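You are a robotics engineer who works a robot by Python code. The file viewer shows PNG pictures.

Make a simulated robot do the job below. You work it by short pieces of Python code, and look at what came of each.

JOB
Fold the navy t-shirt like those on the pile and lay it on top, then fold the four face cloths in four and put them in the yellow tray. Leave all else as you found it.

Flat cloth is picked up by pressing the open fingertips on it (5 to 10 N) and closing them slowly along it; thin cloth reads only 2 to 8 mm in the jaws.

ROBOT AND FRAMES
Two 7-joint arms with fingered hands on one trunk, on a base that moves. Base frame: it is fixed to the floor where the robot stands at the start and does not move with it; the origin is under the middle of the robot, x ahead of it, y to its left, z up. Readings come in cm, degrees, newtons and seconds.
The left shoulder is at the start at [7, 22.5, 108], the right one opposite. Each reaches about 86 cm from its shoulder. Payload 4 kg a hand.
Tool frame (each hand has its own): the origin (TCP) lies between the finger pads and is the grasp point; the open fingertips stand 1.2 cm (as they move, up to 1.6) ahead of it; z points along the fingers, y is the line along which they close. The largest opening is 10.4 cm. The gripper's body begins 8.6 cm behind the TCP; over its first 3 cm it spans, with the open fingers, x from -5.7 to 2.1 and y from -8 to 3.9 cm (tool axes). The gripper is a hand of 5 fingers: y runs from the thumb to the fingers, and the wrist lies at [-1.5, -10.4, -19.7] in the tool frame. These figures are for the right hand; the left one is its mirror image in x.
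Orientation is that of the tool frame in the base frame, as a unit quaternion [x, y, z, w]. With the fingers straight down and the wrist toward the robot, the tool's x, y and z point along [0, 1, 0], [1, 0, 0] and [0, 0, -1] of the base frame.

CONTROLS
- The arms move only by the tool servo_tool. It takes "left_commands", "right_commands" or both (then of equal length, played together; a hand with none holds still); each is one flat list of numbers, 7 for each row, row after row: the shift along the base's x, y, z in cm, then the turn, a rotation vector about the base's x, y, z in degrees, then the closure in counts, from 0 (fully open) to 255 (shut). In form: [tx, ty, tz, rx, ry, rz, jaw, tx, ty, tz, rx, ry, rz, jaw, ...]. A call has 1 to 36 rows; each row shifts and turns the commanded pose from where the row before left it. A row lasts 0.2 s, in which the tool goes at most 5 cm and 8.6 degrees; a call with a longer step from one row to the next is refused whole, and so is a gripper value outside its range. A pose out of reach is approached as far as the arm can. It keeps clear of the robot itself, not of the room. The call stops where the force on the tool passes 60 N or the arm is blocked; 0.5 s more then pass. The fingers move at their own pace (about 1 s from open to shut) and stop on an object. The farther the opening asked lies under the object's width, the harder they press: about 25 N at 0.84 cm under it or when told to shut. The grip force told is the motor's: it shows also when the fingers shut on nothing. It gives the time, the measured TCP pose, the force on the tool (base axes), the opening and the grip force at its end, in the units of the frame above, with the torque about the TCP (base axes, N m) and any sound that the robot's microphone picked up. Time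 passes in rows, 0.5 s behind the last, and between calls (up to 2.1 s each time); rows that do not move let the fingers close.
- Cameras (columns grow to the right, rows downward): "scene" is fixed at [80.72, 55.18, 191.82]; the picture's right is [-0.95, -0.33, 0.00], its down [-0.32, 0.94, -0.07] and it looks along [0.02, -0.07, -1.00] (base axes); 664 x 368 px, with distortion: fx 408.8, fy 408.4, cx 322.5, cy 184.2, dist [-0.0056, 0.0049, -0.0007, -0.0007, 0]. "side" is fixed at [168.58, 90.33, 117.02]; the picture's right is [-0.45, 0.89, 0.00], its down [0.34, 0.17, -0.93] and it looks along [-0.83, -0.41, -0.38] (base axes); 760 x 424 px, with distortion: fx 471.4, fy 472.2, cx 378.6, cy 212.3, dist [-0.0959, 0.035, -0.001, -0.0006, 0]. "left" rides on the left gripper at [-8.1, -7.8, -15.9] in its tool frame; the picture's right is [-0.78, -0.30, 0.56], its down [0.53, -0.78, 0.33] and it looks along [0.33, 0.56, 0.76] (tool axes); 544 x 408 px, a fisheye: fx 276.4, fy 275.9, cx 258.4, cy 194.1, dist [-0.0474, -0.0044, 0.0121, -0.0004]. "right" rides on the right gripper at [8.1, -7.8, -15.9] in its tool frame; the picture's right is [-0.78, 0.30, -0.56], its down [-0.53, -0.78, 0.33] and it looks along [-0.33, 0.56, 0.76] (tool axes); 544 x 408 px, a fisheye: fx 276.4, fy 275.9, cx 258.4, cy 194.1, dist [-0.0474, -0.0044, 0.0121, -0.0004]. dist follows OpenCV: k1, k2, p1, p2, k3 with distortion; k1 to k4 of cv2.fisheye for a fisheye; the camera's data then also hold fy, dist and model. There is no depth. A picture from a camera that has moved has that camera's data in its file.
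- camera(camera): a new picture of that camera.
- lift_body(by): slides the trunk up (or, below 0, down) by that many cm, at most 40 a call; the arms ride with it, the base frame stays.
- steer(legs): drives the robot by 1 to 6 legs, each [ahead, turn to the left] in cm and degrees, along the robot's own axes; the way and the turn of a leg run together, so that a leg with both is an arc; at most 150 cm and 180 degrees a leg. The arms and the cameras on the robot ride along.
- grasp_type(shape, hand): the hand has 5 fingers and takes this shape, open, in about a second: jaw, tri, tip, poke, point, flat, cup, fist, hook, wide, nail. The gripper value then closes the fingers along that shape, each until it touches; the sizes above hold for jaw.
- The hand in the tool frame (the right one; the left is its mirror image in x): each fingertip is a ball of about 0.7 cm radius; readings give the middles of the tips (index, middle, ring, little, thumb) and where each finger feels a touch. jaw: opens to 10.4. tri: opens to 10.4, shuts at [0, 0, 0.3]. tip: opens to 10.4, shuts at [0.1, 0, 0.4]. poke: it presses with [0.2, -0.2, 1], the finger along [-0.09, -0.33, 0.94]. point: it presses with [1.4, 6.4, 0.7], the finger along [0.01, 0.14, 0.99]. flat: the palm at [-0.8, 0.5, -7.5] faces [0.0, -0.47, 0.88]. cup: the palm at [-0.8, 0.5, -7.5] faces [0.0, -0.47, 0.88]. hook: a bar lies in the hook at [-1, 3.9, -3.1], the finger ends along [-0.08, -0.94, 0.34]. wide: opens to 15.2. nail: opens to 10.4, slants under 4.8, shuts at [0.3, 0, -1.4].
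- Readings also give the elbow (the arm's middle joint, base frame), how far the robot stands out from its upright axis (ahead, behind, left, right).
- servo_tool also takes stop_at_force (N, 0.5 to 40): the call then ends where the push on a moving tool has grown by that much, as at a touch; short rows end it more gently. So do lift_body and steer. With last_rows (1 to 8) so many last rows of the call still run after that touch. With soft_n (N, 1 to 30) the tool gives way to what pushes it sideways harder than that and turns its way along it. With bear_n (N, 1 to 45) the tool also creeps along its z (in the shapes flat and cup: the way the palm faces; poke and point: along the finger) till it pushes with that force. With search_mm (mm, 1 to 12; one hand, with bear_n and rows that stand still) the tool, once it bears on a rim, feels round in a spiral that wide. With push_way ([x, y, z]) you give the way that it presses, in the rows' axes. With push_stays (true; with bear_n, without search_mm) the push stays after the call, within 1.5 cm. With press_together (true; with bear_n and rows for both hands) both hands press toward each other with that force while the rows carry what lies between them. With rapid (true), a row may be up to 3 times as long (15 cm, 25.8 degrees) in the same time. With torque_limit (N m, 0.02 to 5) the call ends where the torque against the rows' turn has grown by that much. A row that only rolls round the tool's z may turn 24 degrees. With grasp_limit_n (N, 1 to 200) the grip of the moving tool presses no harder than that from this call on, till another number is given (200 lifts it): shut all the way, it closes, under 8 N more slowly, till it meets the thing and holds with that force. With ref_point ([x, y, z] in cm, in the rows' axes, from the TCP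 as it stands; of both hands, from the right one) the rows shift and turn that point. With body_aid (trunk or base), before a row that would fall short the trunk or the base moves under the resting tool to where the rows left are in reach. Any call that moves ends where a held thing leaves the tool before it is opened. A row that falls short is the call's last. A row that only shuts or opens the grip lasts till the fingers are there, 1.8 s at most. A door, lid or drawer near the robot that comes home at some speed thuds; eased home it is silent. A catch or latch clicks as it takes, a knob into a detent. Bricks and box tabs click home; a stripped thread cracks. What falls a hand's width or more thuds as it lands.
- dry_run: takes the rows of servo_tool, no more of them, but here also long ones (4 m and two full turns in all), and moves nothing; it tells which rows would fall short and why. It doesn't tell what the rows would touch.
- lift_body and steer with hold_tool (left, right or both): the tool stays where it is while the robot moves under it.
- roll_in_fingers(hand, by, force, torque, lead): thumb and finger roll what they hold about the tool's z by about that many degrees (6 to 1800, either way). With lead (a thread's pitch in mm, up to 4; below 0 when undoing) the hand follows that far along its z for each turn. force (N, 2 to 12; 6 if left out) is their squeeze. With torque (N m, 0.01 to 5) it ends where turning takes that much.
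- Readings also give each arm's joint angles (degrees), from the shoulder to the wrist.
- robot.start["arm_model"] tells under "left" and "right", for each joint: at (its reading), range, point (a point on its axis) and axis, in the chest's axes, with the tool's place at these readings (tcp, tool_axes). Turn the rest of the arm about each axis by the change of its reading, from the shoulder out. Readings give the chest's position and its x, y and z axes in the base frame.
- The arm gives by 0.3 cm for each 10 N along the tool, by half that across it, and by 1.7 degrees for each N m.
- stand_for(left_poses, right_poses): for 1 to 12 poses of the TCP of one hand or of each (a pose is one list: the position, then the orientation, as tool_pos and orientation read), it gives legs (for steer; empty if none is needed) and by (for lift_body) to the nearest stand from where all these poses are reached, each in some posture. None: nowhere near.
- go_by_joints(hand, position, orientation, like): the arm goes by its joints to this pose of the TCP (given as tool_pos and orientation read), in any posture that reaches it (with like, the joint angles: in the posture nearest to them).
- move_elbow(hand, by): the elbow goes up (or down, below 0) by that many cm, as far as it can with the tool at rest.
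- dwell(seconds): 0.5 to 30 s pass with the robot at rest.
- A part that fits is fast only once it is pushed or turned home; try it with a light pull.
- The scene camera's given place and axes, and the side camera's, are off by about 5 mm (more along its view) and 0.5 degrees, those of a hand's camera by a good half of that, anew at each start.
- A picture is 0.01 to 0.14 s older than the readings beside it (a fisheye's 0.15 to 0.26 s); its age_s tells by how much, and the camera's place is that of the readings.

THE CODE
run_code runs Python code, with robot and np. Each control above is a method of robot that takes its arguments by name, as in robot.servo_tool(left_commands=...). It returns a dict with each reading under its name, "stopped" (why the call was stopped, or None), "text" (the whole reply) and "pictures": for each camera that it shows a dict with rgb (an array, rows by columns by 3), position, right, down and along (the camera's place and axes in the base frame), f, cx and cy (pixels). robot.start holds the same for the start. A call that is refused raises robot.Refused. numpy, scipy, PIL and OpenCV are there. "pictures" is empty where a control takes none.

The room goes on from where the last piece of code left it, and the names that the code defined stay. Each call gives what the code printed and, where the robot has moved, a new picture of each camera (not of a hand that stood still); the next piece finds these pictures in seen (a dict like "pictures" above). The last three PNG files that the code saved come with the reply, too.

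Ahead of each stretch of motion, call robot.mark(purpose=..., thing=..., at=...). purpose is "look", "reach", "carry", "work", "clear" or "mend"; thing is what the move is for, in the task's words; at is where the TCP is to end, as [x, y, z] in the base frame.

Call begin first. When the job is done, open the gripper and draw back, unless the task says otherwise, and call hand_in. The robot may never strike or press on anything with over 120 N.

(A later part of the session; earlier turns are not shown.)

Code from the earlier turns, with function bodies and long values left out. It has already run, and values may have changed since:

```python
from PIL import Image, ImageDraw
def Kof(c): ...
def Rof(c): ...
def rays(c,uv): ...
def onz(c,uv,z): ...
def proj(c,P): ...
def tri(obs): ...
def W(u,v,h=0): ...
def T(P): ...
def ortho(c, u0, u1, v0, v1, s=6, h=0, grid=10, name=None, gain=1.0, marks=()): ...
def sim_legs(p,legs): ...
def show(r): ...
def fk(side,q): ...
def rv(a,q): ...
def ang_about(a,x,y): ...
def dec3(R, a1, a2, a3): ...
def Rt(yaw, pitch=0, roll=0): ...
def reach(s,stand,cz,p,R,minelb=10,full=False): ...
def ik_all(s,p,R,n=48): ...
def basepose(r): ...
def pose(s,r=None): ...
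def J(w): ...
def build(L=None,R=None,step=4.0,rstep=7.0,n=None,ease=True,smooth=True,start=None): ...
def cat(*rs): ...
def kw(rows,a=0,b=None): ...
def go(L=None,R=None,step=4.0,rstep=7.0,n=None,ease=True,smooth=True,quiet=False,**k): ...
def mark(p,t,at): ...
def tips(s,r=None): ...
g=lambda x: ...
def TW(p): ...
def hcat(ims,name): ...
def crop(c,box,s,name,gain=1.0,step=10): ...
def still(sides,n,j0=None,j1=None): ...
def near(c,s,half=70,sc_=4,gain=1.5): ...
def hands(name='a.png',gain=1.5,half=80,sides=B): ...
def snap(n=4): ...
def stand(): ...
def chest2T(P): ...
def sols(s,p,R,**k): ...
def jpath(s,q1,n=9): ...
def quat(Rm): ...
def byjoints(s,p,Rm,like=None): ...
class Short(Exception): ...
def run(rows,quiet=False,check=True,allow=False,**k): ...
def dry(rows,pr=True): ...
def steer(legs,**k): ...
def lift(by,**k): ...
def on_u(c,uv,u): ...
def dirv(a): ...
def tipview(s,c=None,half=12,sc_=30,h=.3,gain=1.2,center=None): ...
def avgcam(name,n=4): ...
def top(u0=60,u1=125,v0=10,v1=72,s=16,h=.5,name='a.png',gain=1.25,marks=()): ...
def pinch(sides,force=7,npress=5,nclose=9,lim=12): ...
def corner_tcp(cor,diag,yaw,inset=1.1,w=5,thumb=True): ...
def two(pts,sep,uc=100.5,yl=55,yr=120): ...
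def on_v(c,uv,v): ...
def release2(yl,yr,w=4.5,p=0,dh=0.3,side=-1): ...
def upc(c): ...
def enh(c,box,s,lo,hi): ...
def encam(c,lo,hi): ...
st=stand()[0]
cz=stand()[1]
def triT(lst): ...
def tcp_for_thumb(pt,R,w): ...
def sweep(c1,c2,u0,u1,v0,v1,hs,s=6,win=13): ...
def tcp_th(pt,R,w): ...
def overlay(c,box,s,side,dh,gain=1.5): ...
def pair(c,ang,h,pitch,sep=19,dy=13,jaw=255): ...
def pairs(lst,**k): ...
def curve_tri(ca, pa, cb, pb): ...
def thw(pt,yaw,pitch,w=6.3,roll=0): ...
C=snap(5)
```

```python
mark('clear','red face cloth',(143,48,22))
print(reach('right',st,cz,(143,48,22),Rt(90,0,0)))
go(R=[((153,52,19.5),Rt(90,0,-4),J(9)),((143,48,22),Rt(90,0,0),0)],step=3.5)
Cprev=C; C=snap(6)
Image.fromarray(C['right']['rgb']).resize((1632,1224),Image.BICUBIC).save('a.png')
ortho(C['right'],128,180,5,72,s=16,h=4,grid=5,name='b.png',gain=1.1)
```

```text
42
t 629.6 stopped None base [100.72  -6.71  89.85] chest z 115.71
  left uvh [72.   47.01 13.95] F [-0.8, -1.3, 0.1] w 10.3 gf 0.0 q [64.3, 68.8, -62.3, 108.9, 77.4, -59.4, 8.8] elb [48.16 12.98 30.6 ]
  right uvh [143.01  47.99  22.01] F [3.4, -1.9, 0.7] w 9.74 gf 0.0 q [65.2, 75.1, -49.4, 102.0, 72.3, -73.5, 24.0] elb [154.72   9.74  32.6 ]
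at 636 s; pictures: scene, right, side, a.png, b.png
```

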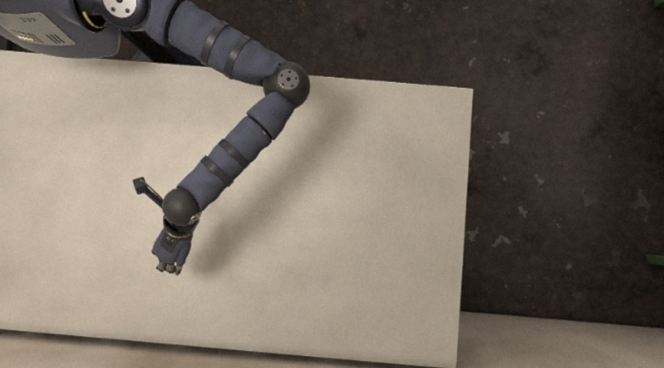

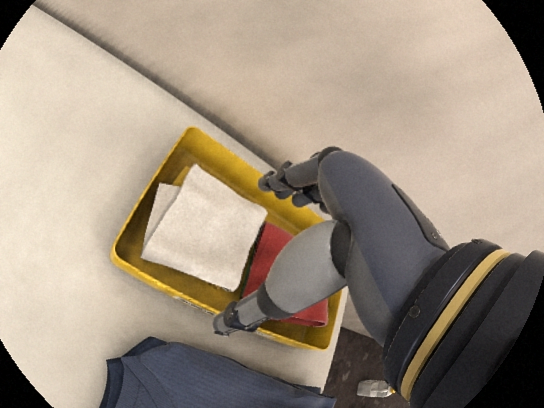

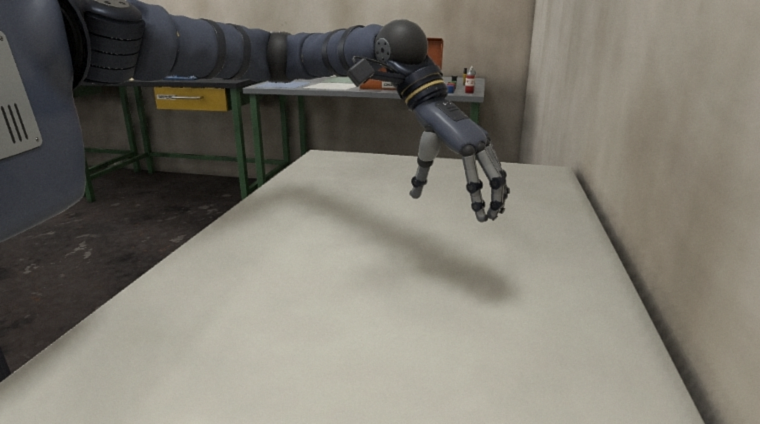

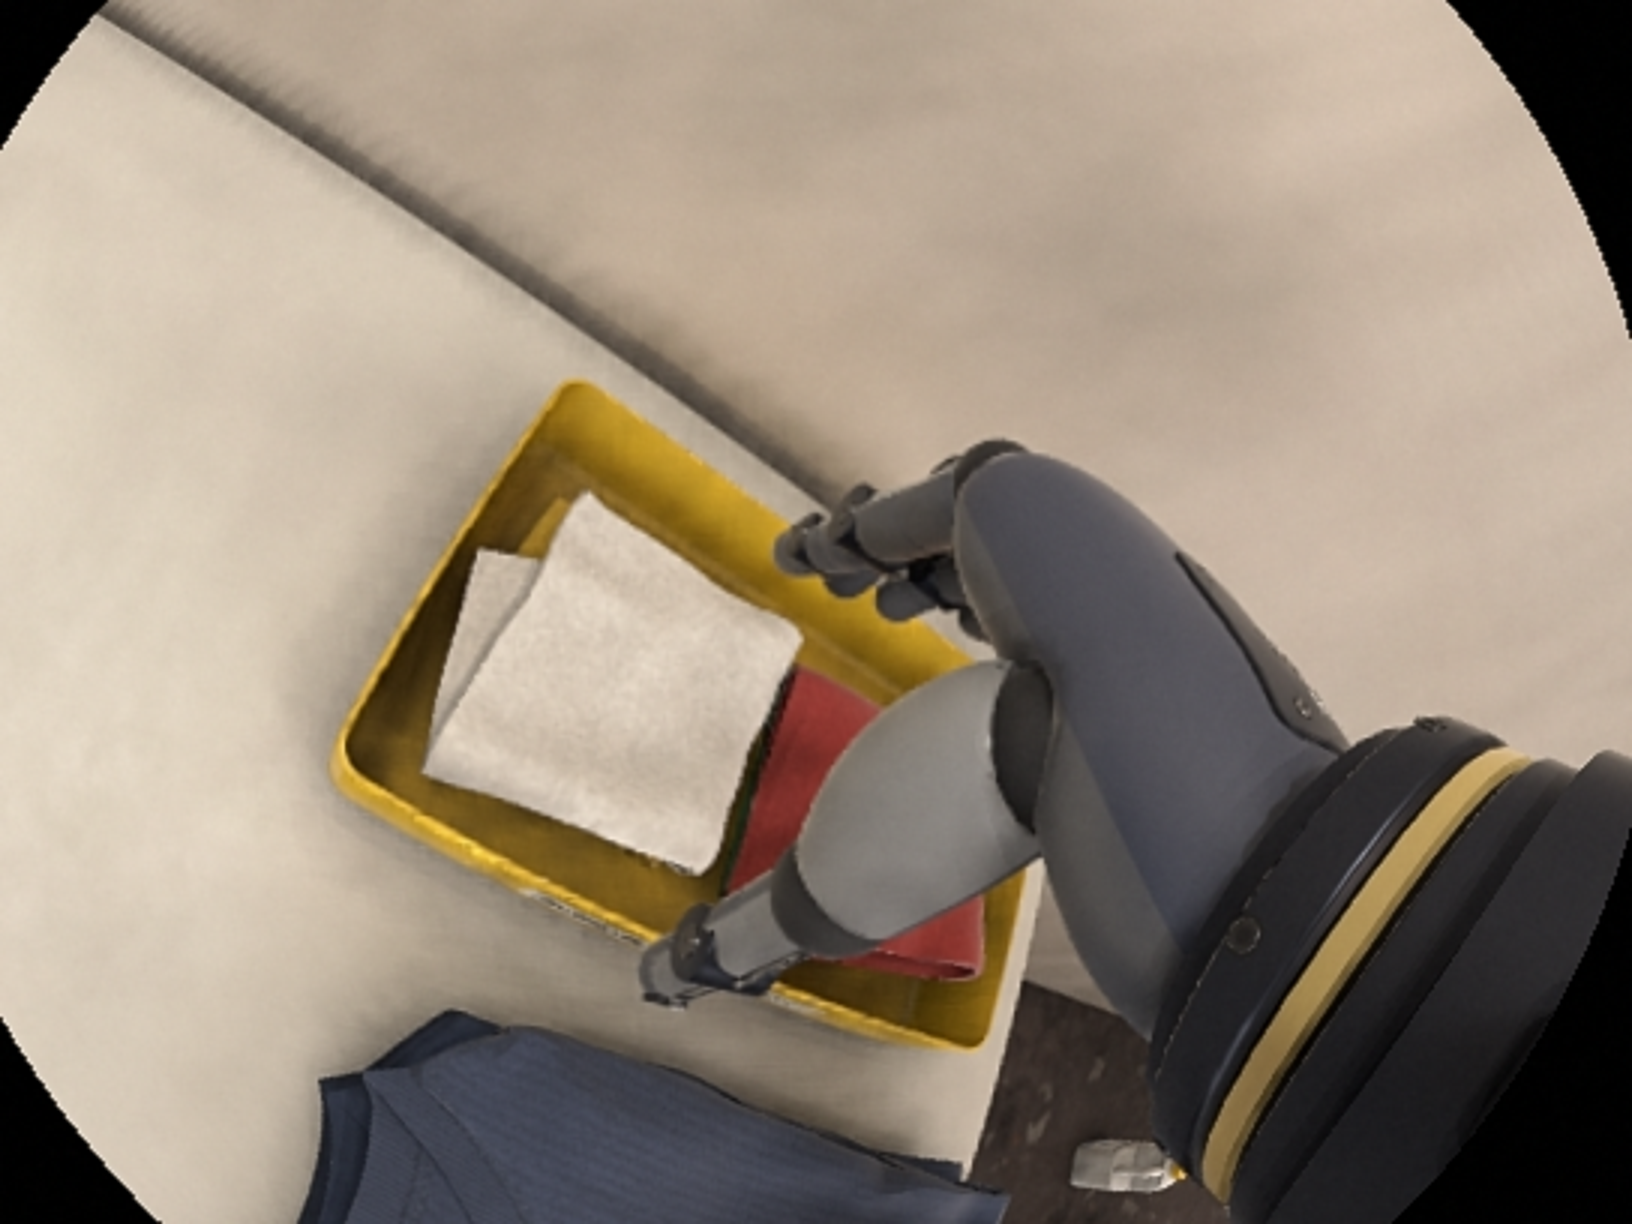

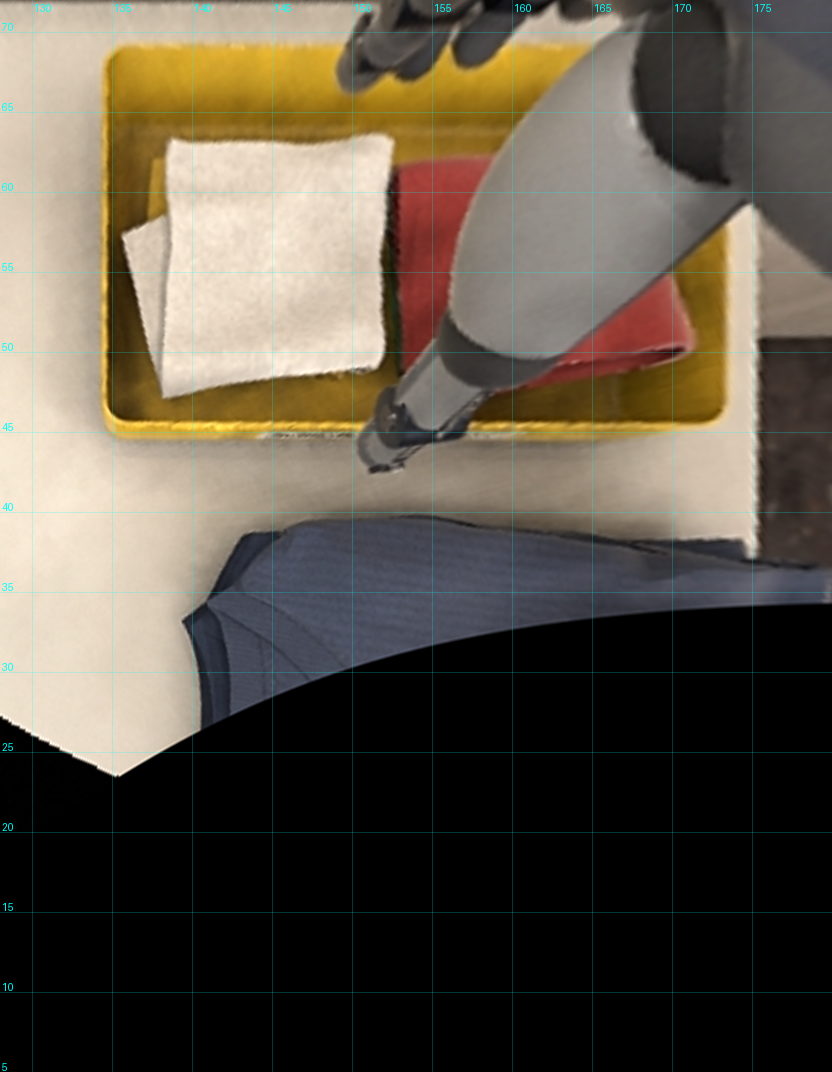

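```python
Cw=avgcam('right',12)
a=enh(Cw,(130,150,280,300),7,90,250); a.save('a.png')
b=enh(Cprev['right'],(0,70,190,280),5,90,250); b.save('b.png')
for nm,p,q in [('peek',(159,183),(33,104)),('far left',(195,164),(80,81)),('far right',(266,212),(173,156)),('near right',(233,290),(96,265)),('red NR',(326,323),(259,337))]:
    print(nm,triT([(Cw,p),(Cprev['right'],q)]))
```

```text
peek (array([135.67,  58.03,   2.6 ]), [0.07, 0.07])
far left (array([138.61,  62.78,   4.52]), [0.01, 0.01])
far right (array([152.27,  62.97,   4.14]), [0.07, 0.07])
near right (array([151.12,  48.96,   4.85]), [0.02, 0.02])
red NR (array([168.13,  49.56,   6.83]), [0.02, 0.02])
at 641 s; pictures: a.png, b.png
```

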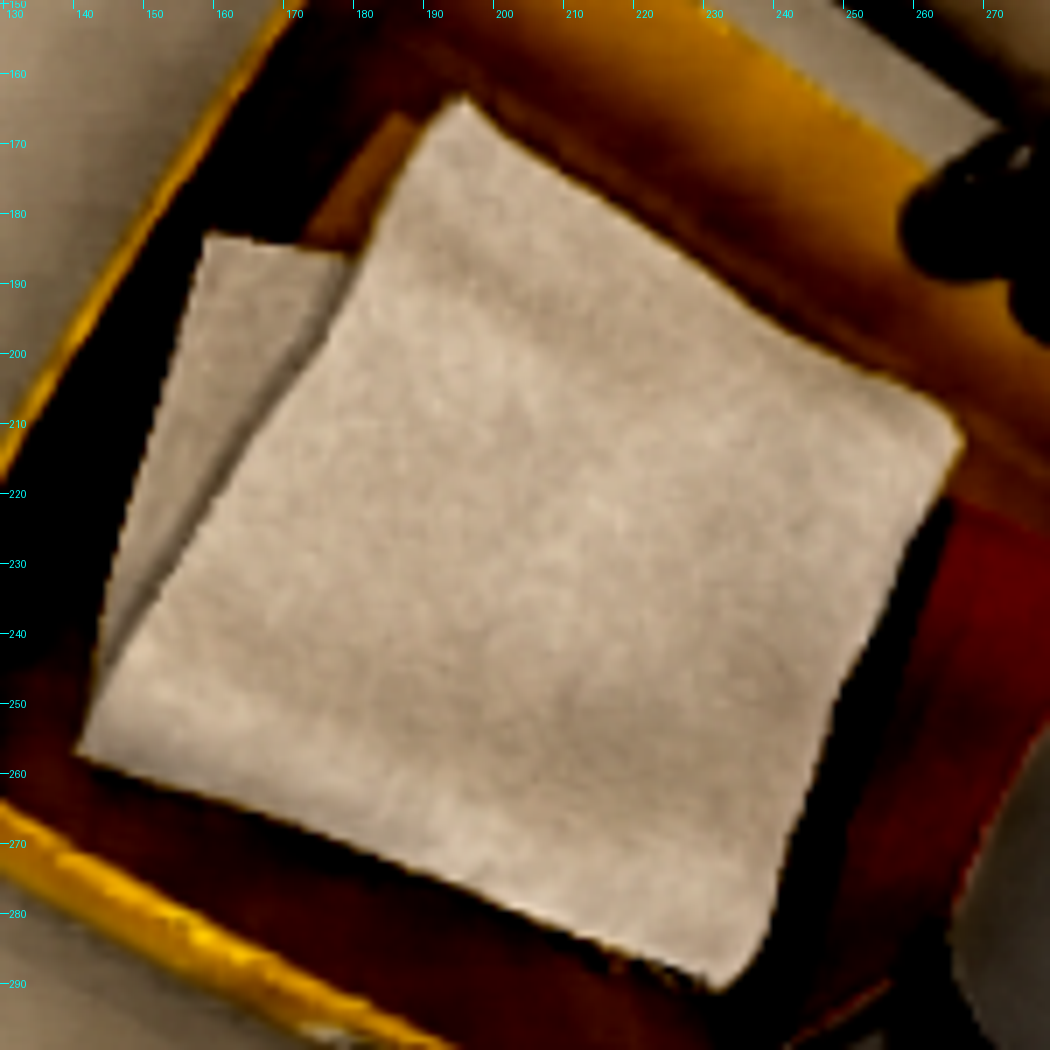

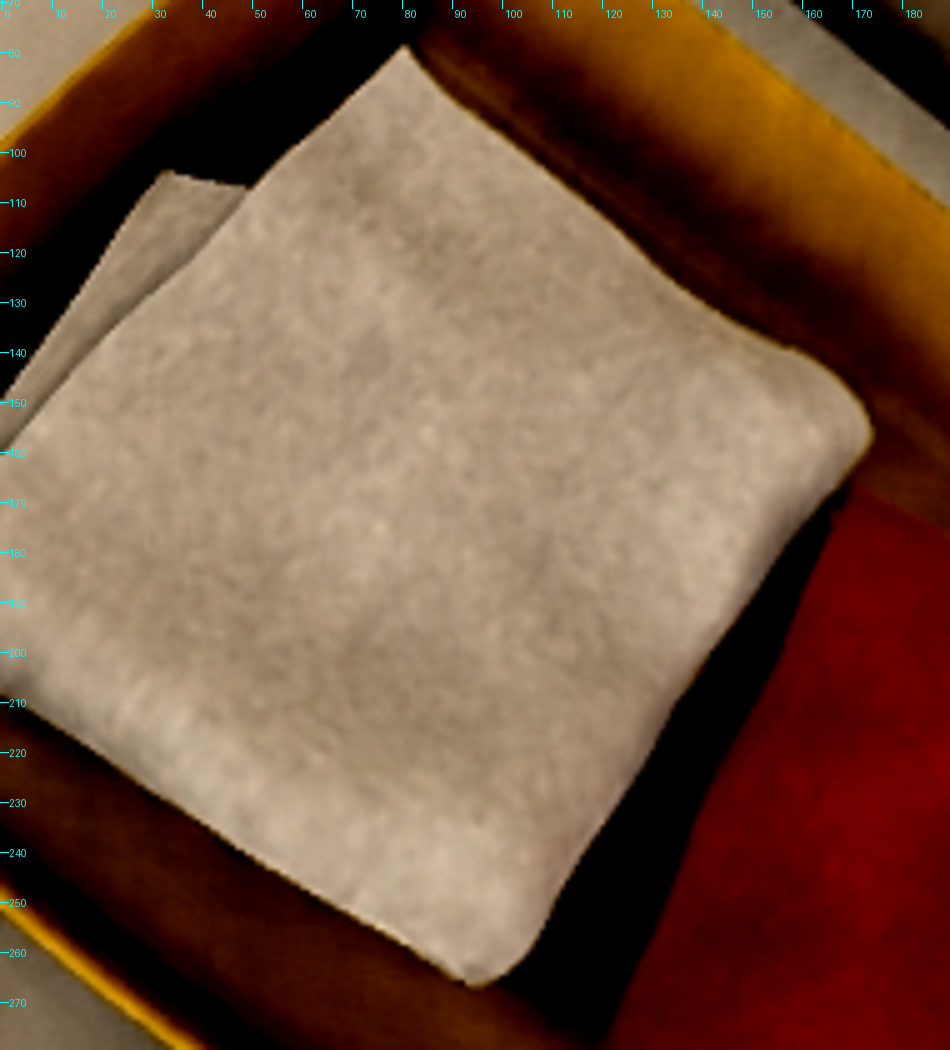

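```python
mark('work','red face cloth',(165.6,51,5.1))
Rp=Rt(88,0,-24)
print(reach('right',st,cz,(166.4,51,5.1),Rp))
go(R=[((156,49.8,16),Rt(89,0,-12),J(4)),((165,50.9,10.5),Rt(88,0,-22),J(.8)),((166.3,51,8),Rp,J(.5))],step=3.5,quiet=True)
r=go(R=[((166.4,51,6.3),Rp),((166.3,51,5.1),Rp),((165.4,51,5.0),Rp)],step=.8,stop_at_force=7)
print(tips('right'))
C=snap(3); crop(C['right'],(60,60,400,400),3,'a.png',gain=1.15,step=20)
```

```text
65
t 645.9 stopped None base [100.73  -6.74  89.85] chest z 115.89
  left uvh [72.   47.   13.95] F [-1.6, -0.2, 1.1] w 10.3 gf 0.1 q [64.0, 68.8, -62.4, 108.8, 77.3, -59.1, 8.8] elb [48.16 12.98 30.7 ]
  right uvh [165.47  51.     5.04] F [2.0, 0.6, -0.4] w 0.26 gf 0.0 q [50.9, 70.8, -57.5, 68.9, 55.4, -43.6, 1.2] elb [153.87  10.47  28.8 ]
[[165.12  51.92   4.47]
 [166.71  51.93   5.2 ]
 [167.92  51.95   6.17]
 [168.91  52.1    7.91]
 [165.6   50.03   4.77]]
at 646 s; pictures: scene, right, side, a.png
```

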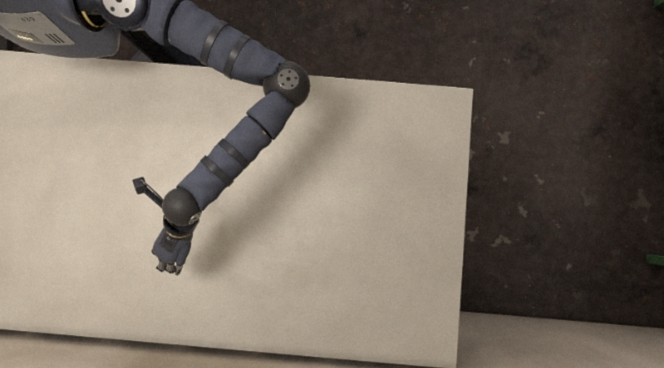

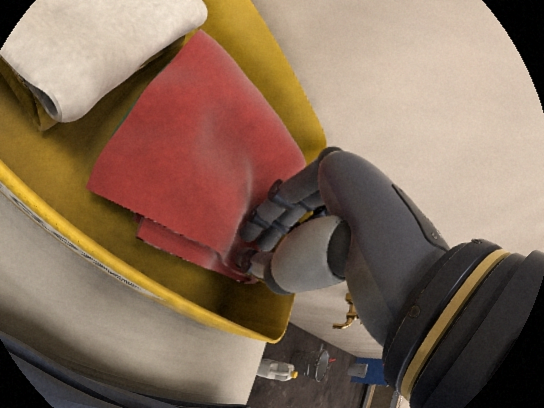

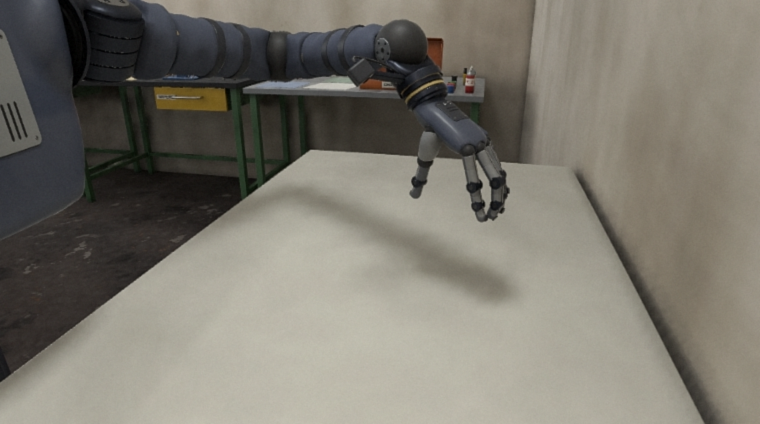

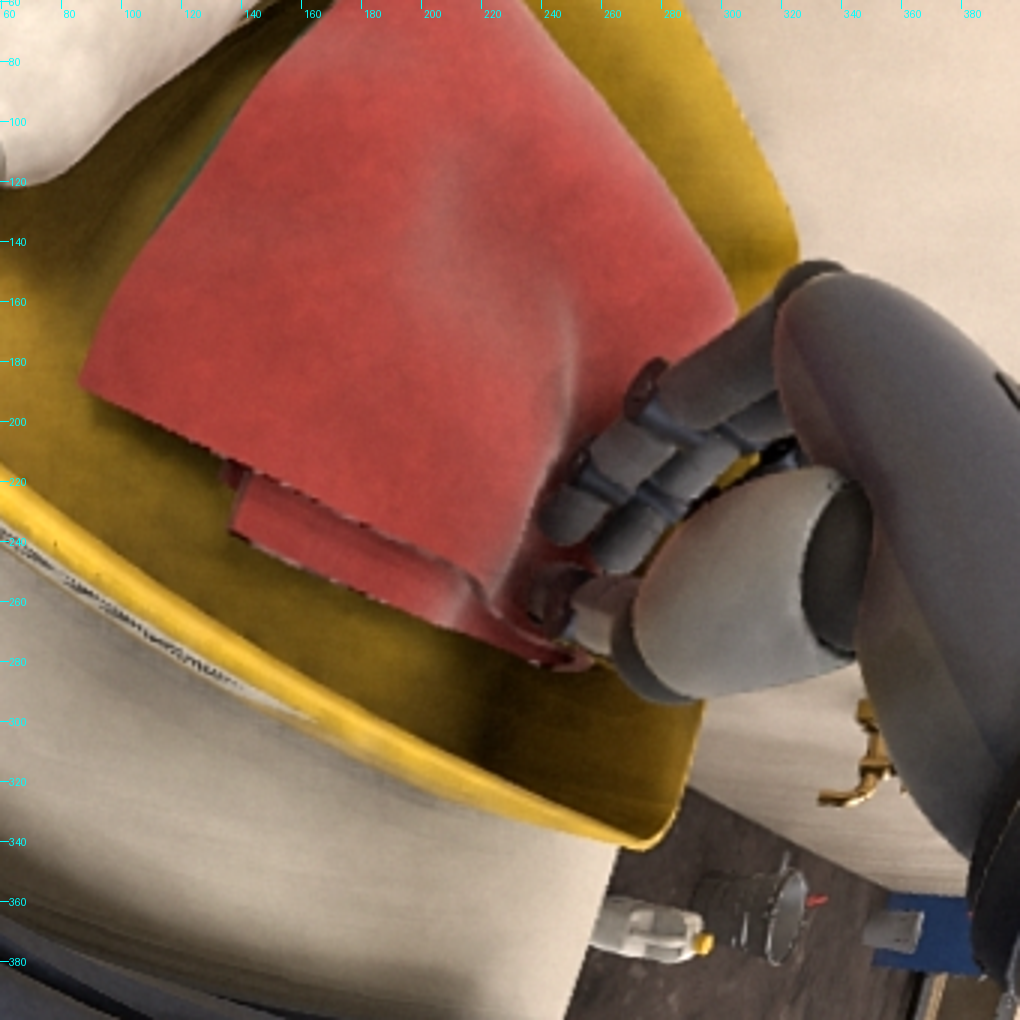

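```python
r=go(R=[((165.9,51,4.4),Rp)],n=3,ease=False,stop_at_force=7)
mark('clear','red face cloth',(160,52,15))
go(R=[((165.7,51,7.5),Rp,J(.5)),((163.5,51.3,11.5),Rt(88,0,-17),J(1.5)),((158.5,52,15.5),Rt(89,0,-8),J(5))],step=2.5)
Cprev=C; C=snap(5); crop(C['right'],(60,60,400,400),3,'a.png',gain=1.15,step=20)
ortho(C['right'],132,175,40,70,s=24,h=4,grid=5,name='b.png',gain=1.1)
```

```text
t 646.8 stopped None base [100.67  -6.75  89.86] chest z 115.9
  left uvh [71.94 46.98 13.95] F [-1.5, -0.5, -0.9] w 10.3 gf 0.1 q [64.0, 68.8, -62.4, 108.8, 77.3, -59.1, 8.8] elb [48.16 12.98 30.7 ]
  right uvh [165.75  51.01   4.53] F [-2.9, -0.5, 3.7] w 0.43 gf 0.1 q [50.6, 70.3, -57.4, 67.3, 56.4, -42.8, 0.5] elb [153.8   10.59  28.6 ]
t 648.9 stopped None base [100.73  -6.73  89.85] chest z 115.89
  left uvh [71.99 47.   13.95] F [-1.3, -1.0, -1.3] w 10.3 gf 0.1 q [64.1, 68.8, -62.4, 108.8, 77.3, -59.1, 8.8] elb [48.16 12.98 30.7 ]
  right uvh [158.64  51.96  15.41] F [-0.6, 0.3, 1.3] w 4.56 gf 0.0 q [60.1, 71.7, -49.9, 74.3, 70.8, -61.6, -2.0] elb [154.11  11.03  31.  ]
at 649 s; pictures: scene, right, side, a.png, b.png
```

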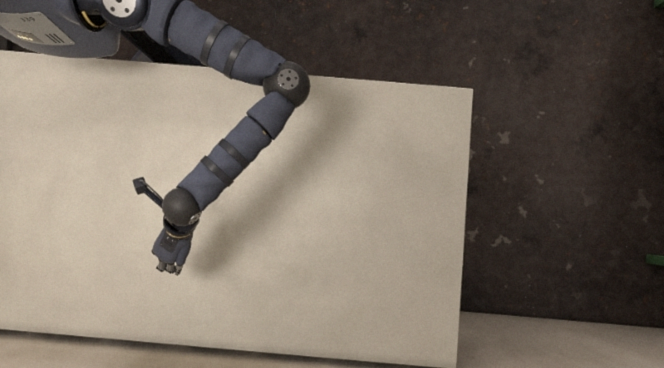

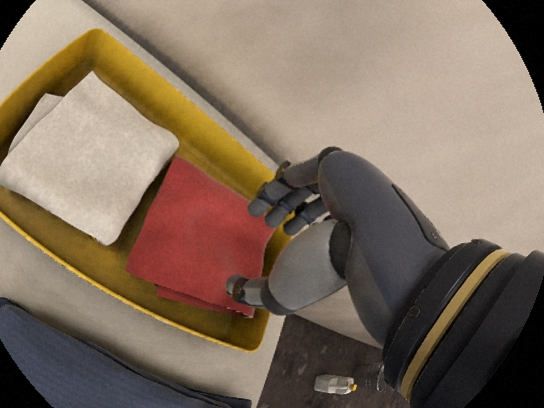

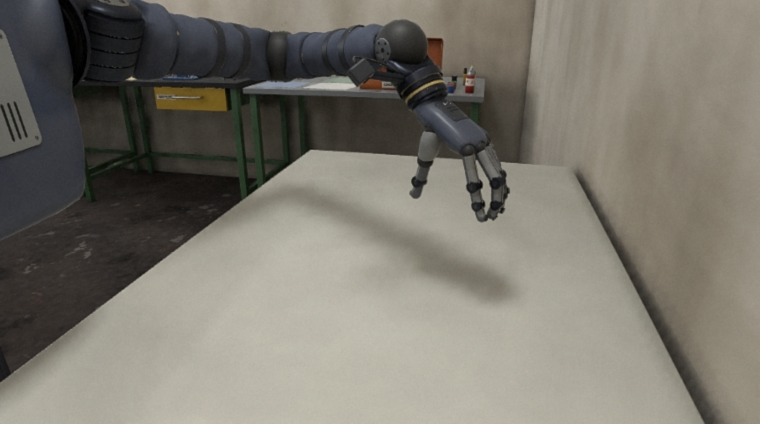

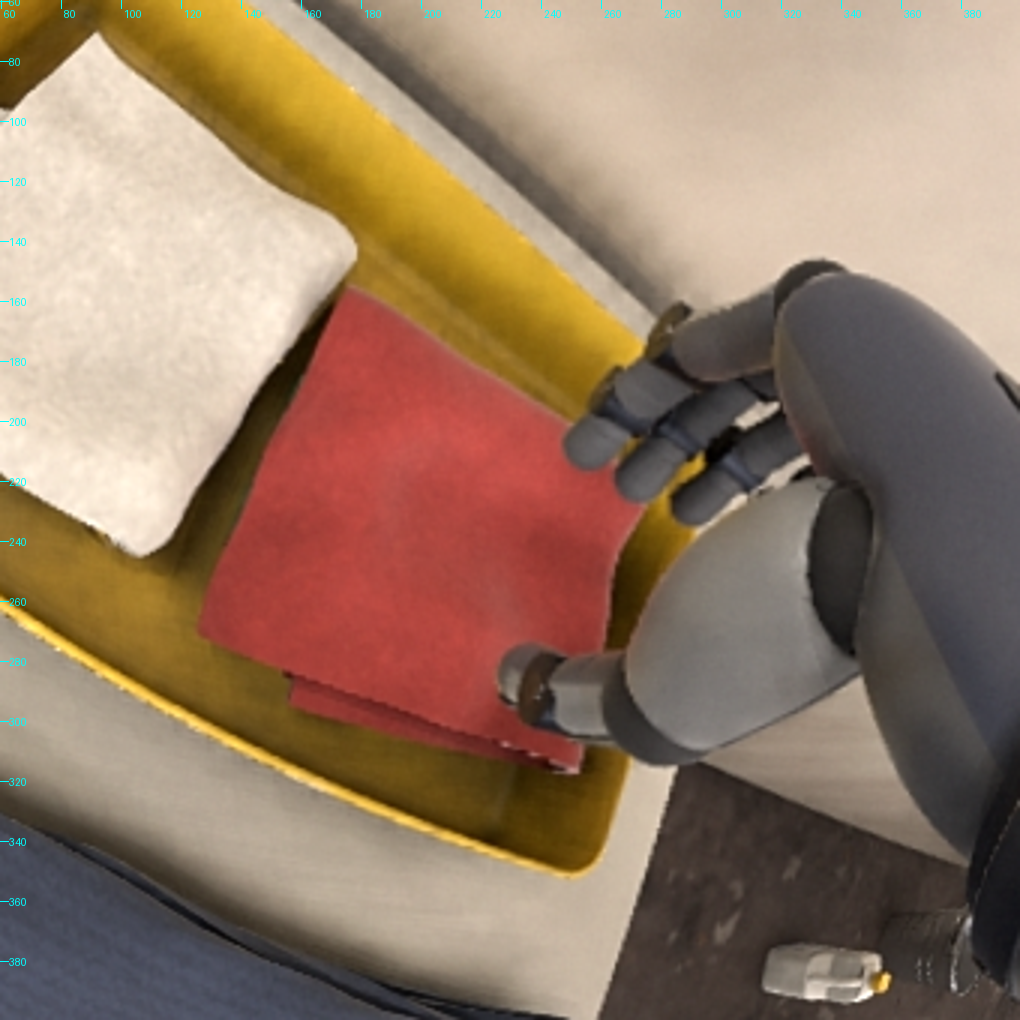

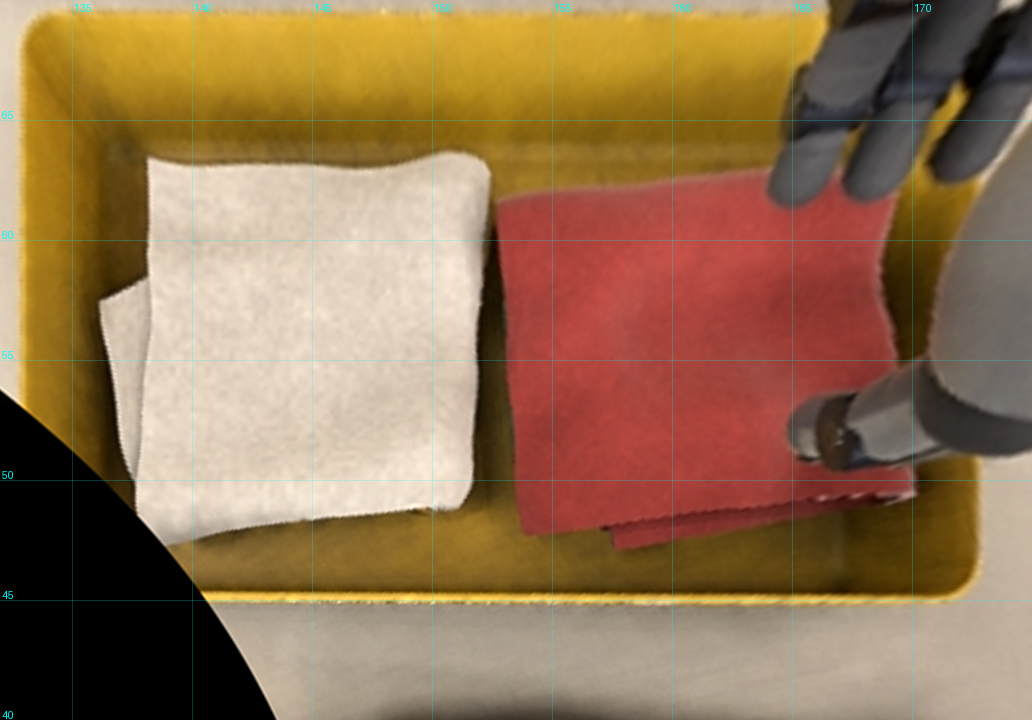

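```python
for p in [(150,35,28),(152,32,28),(148,36,27)]: print(p,reach('right',st,cz,p,Rt(90,0,0)))
mark('clear','red face cloth',(151,35,28))
go(R=[((155.5,46,22),Rt(90,0,-4),J(8)),((151,35,28),Rt(90,0,0),0)],step=3.5)
Cprev=C; C=snap(6)
Image.fromarray(C['right']['rgb']).resize((1360,1020),Image.BICUBIC).save('a.png')
ortho(C['right'],128,182,5,72,s=16,h=6,grid=5,name='b.png',gain=1.15)
```

```text
(150, 35, 28) 32
(152, 32, 28) 31
(148, 36, 27) 29
t 650.9 stopped None base [100.73  -6.72  89.85] chest z 115.71
  left uvh [72.   47.01 13.96] F [-0.2, -2.0, 1.2] w 10.3 gf 0.0 q [64.3, 68.8, -62.3, 108.9, 77.4, -59.4, 8.8] elb [48.16 12.98 30.6 ]
  right uvh [150.98  35.01  27.98] F [0.0, 0.8, 0.8] w 10.37 gf 0.1 q [64.2, 104.4, -47.4, 110.3, 96.0, -67.3, 10.0] elb [155.52  -5.42  39.8 ]
at 651 s; pictures: scene, right, side, a.png, b.png
```

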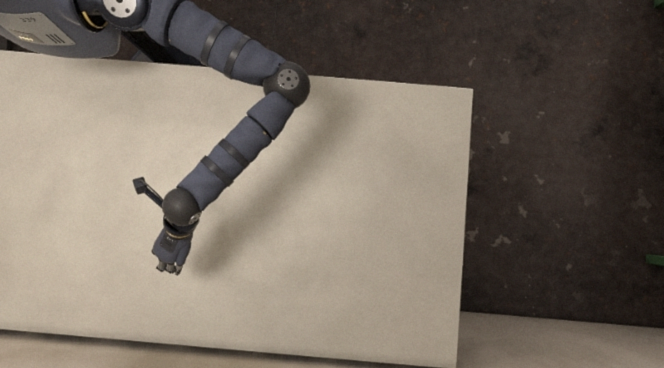

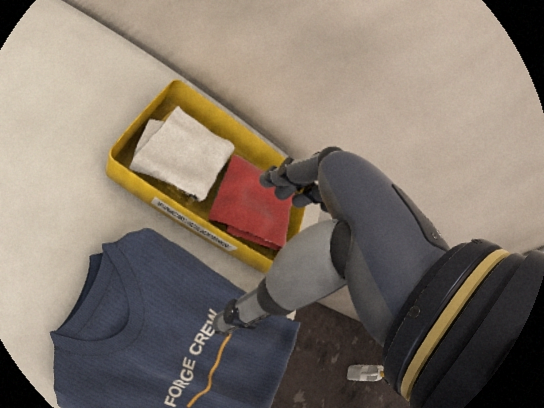

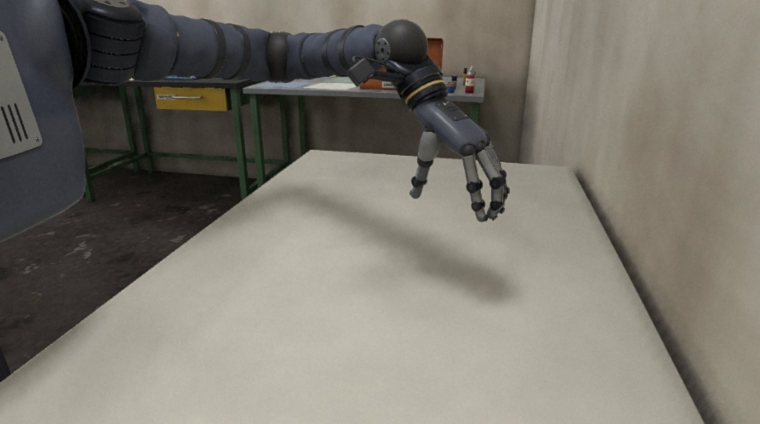

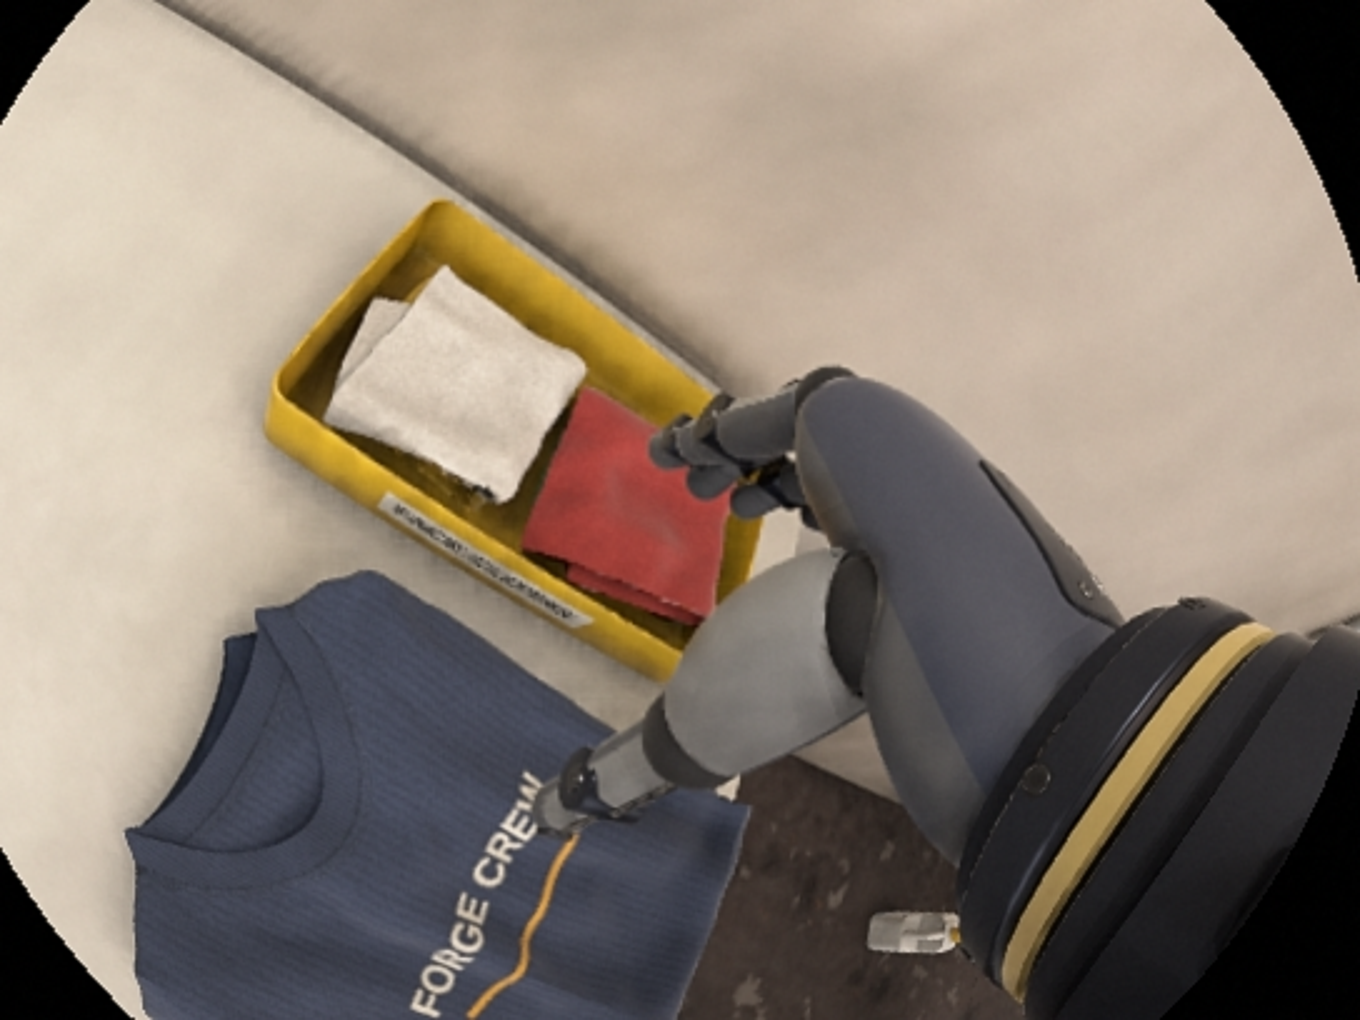

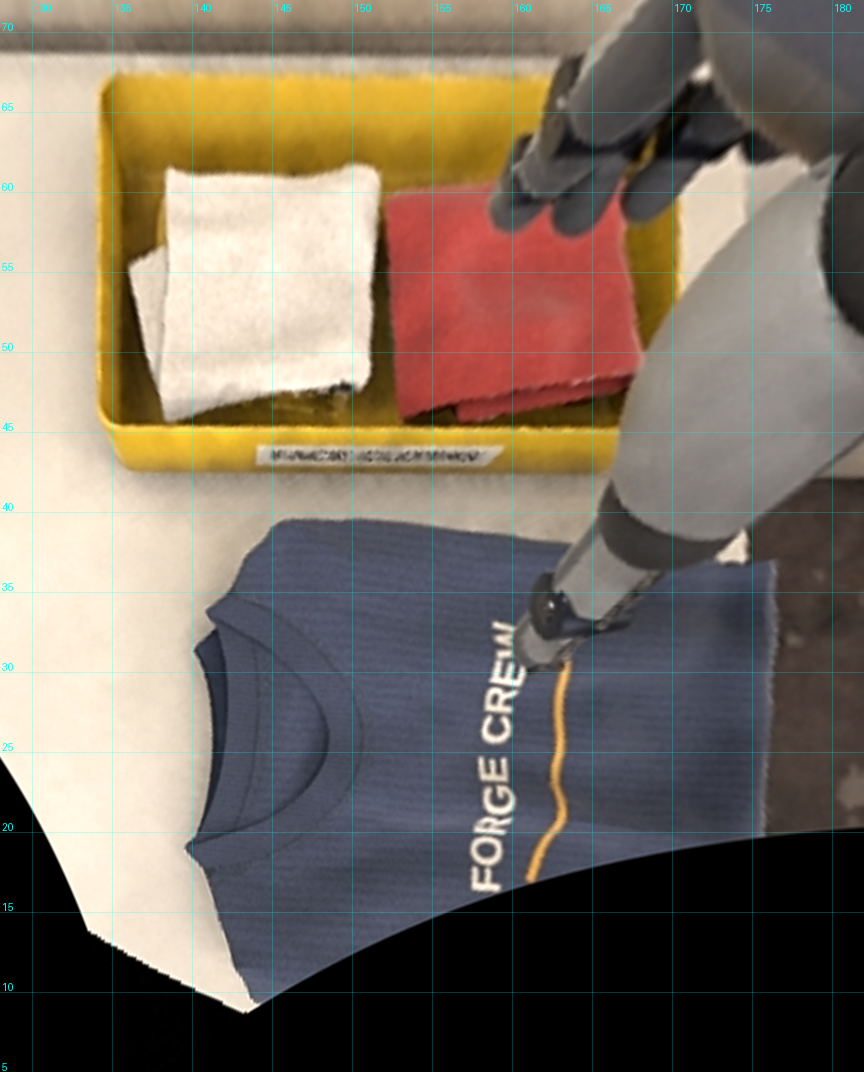

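Request:
hand_in()

```text
Handed in.
```

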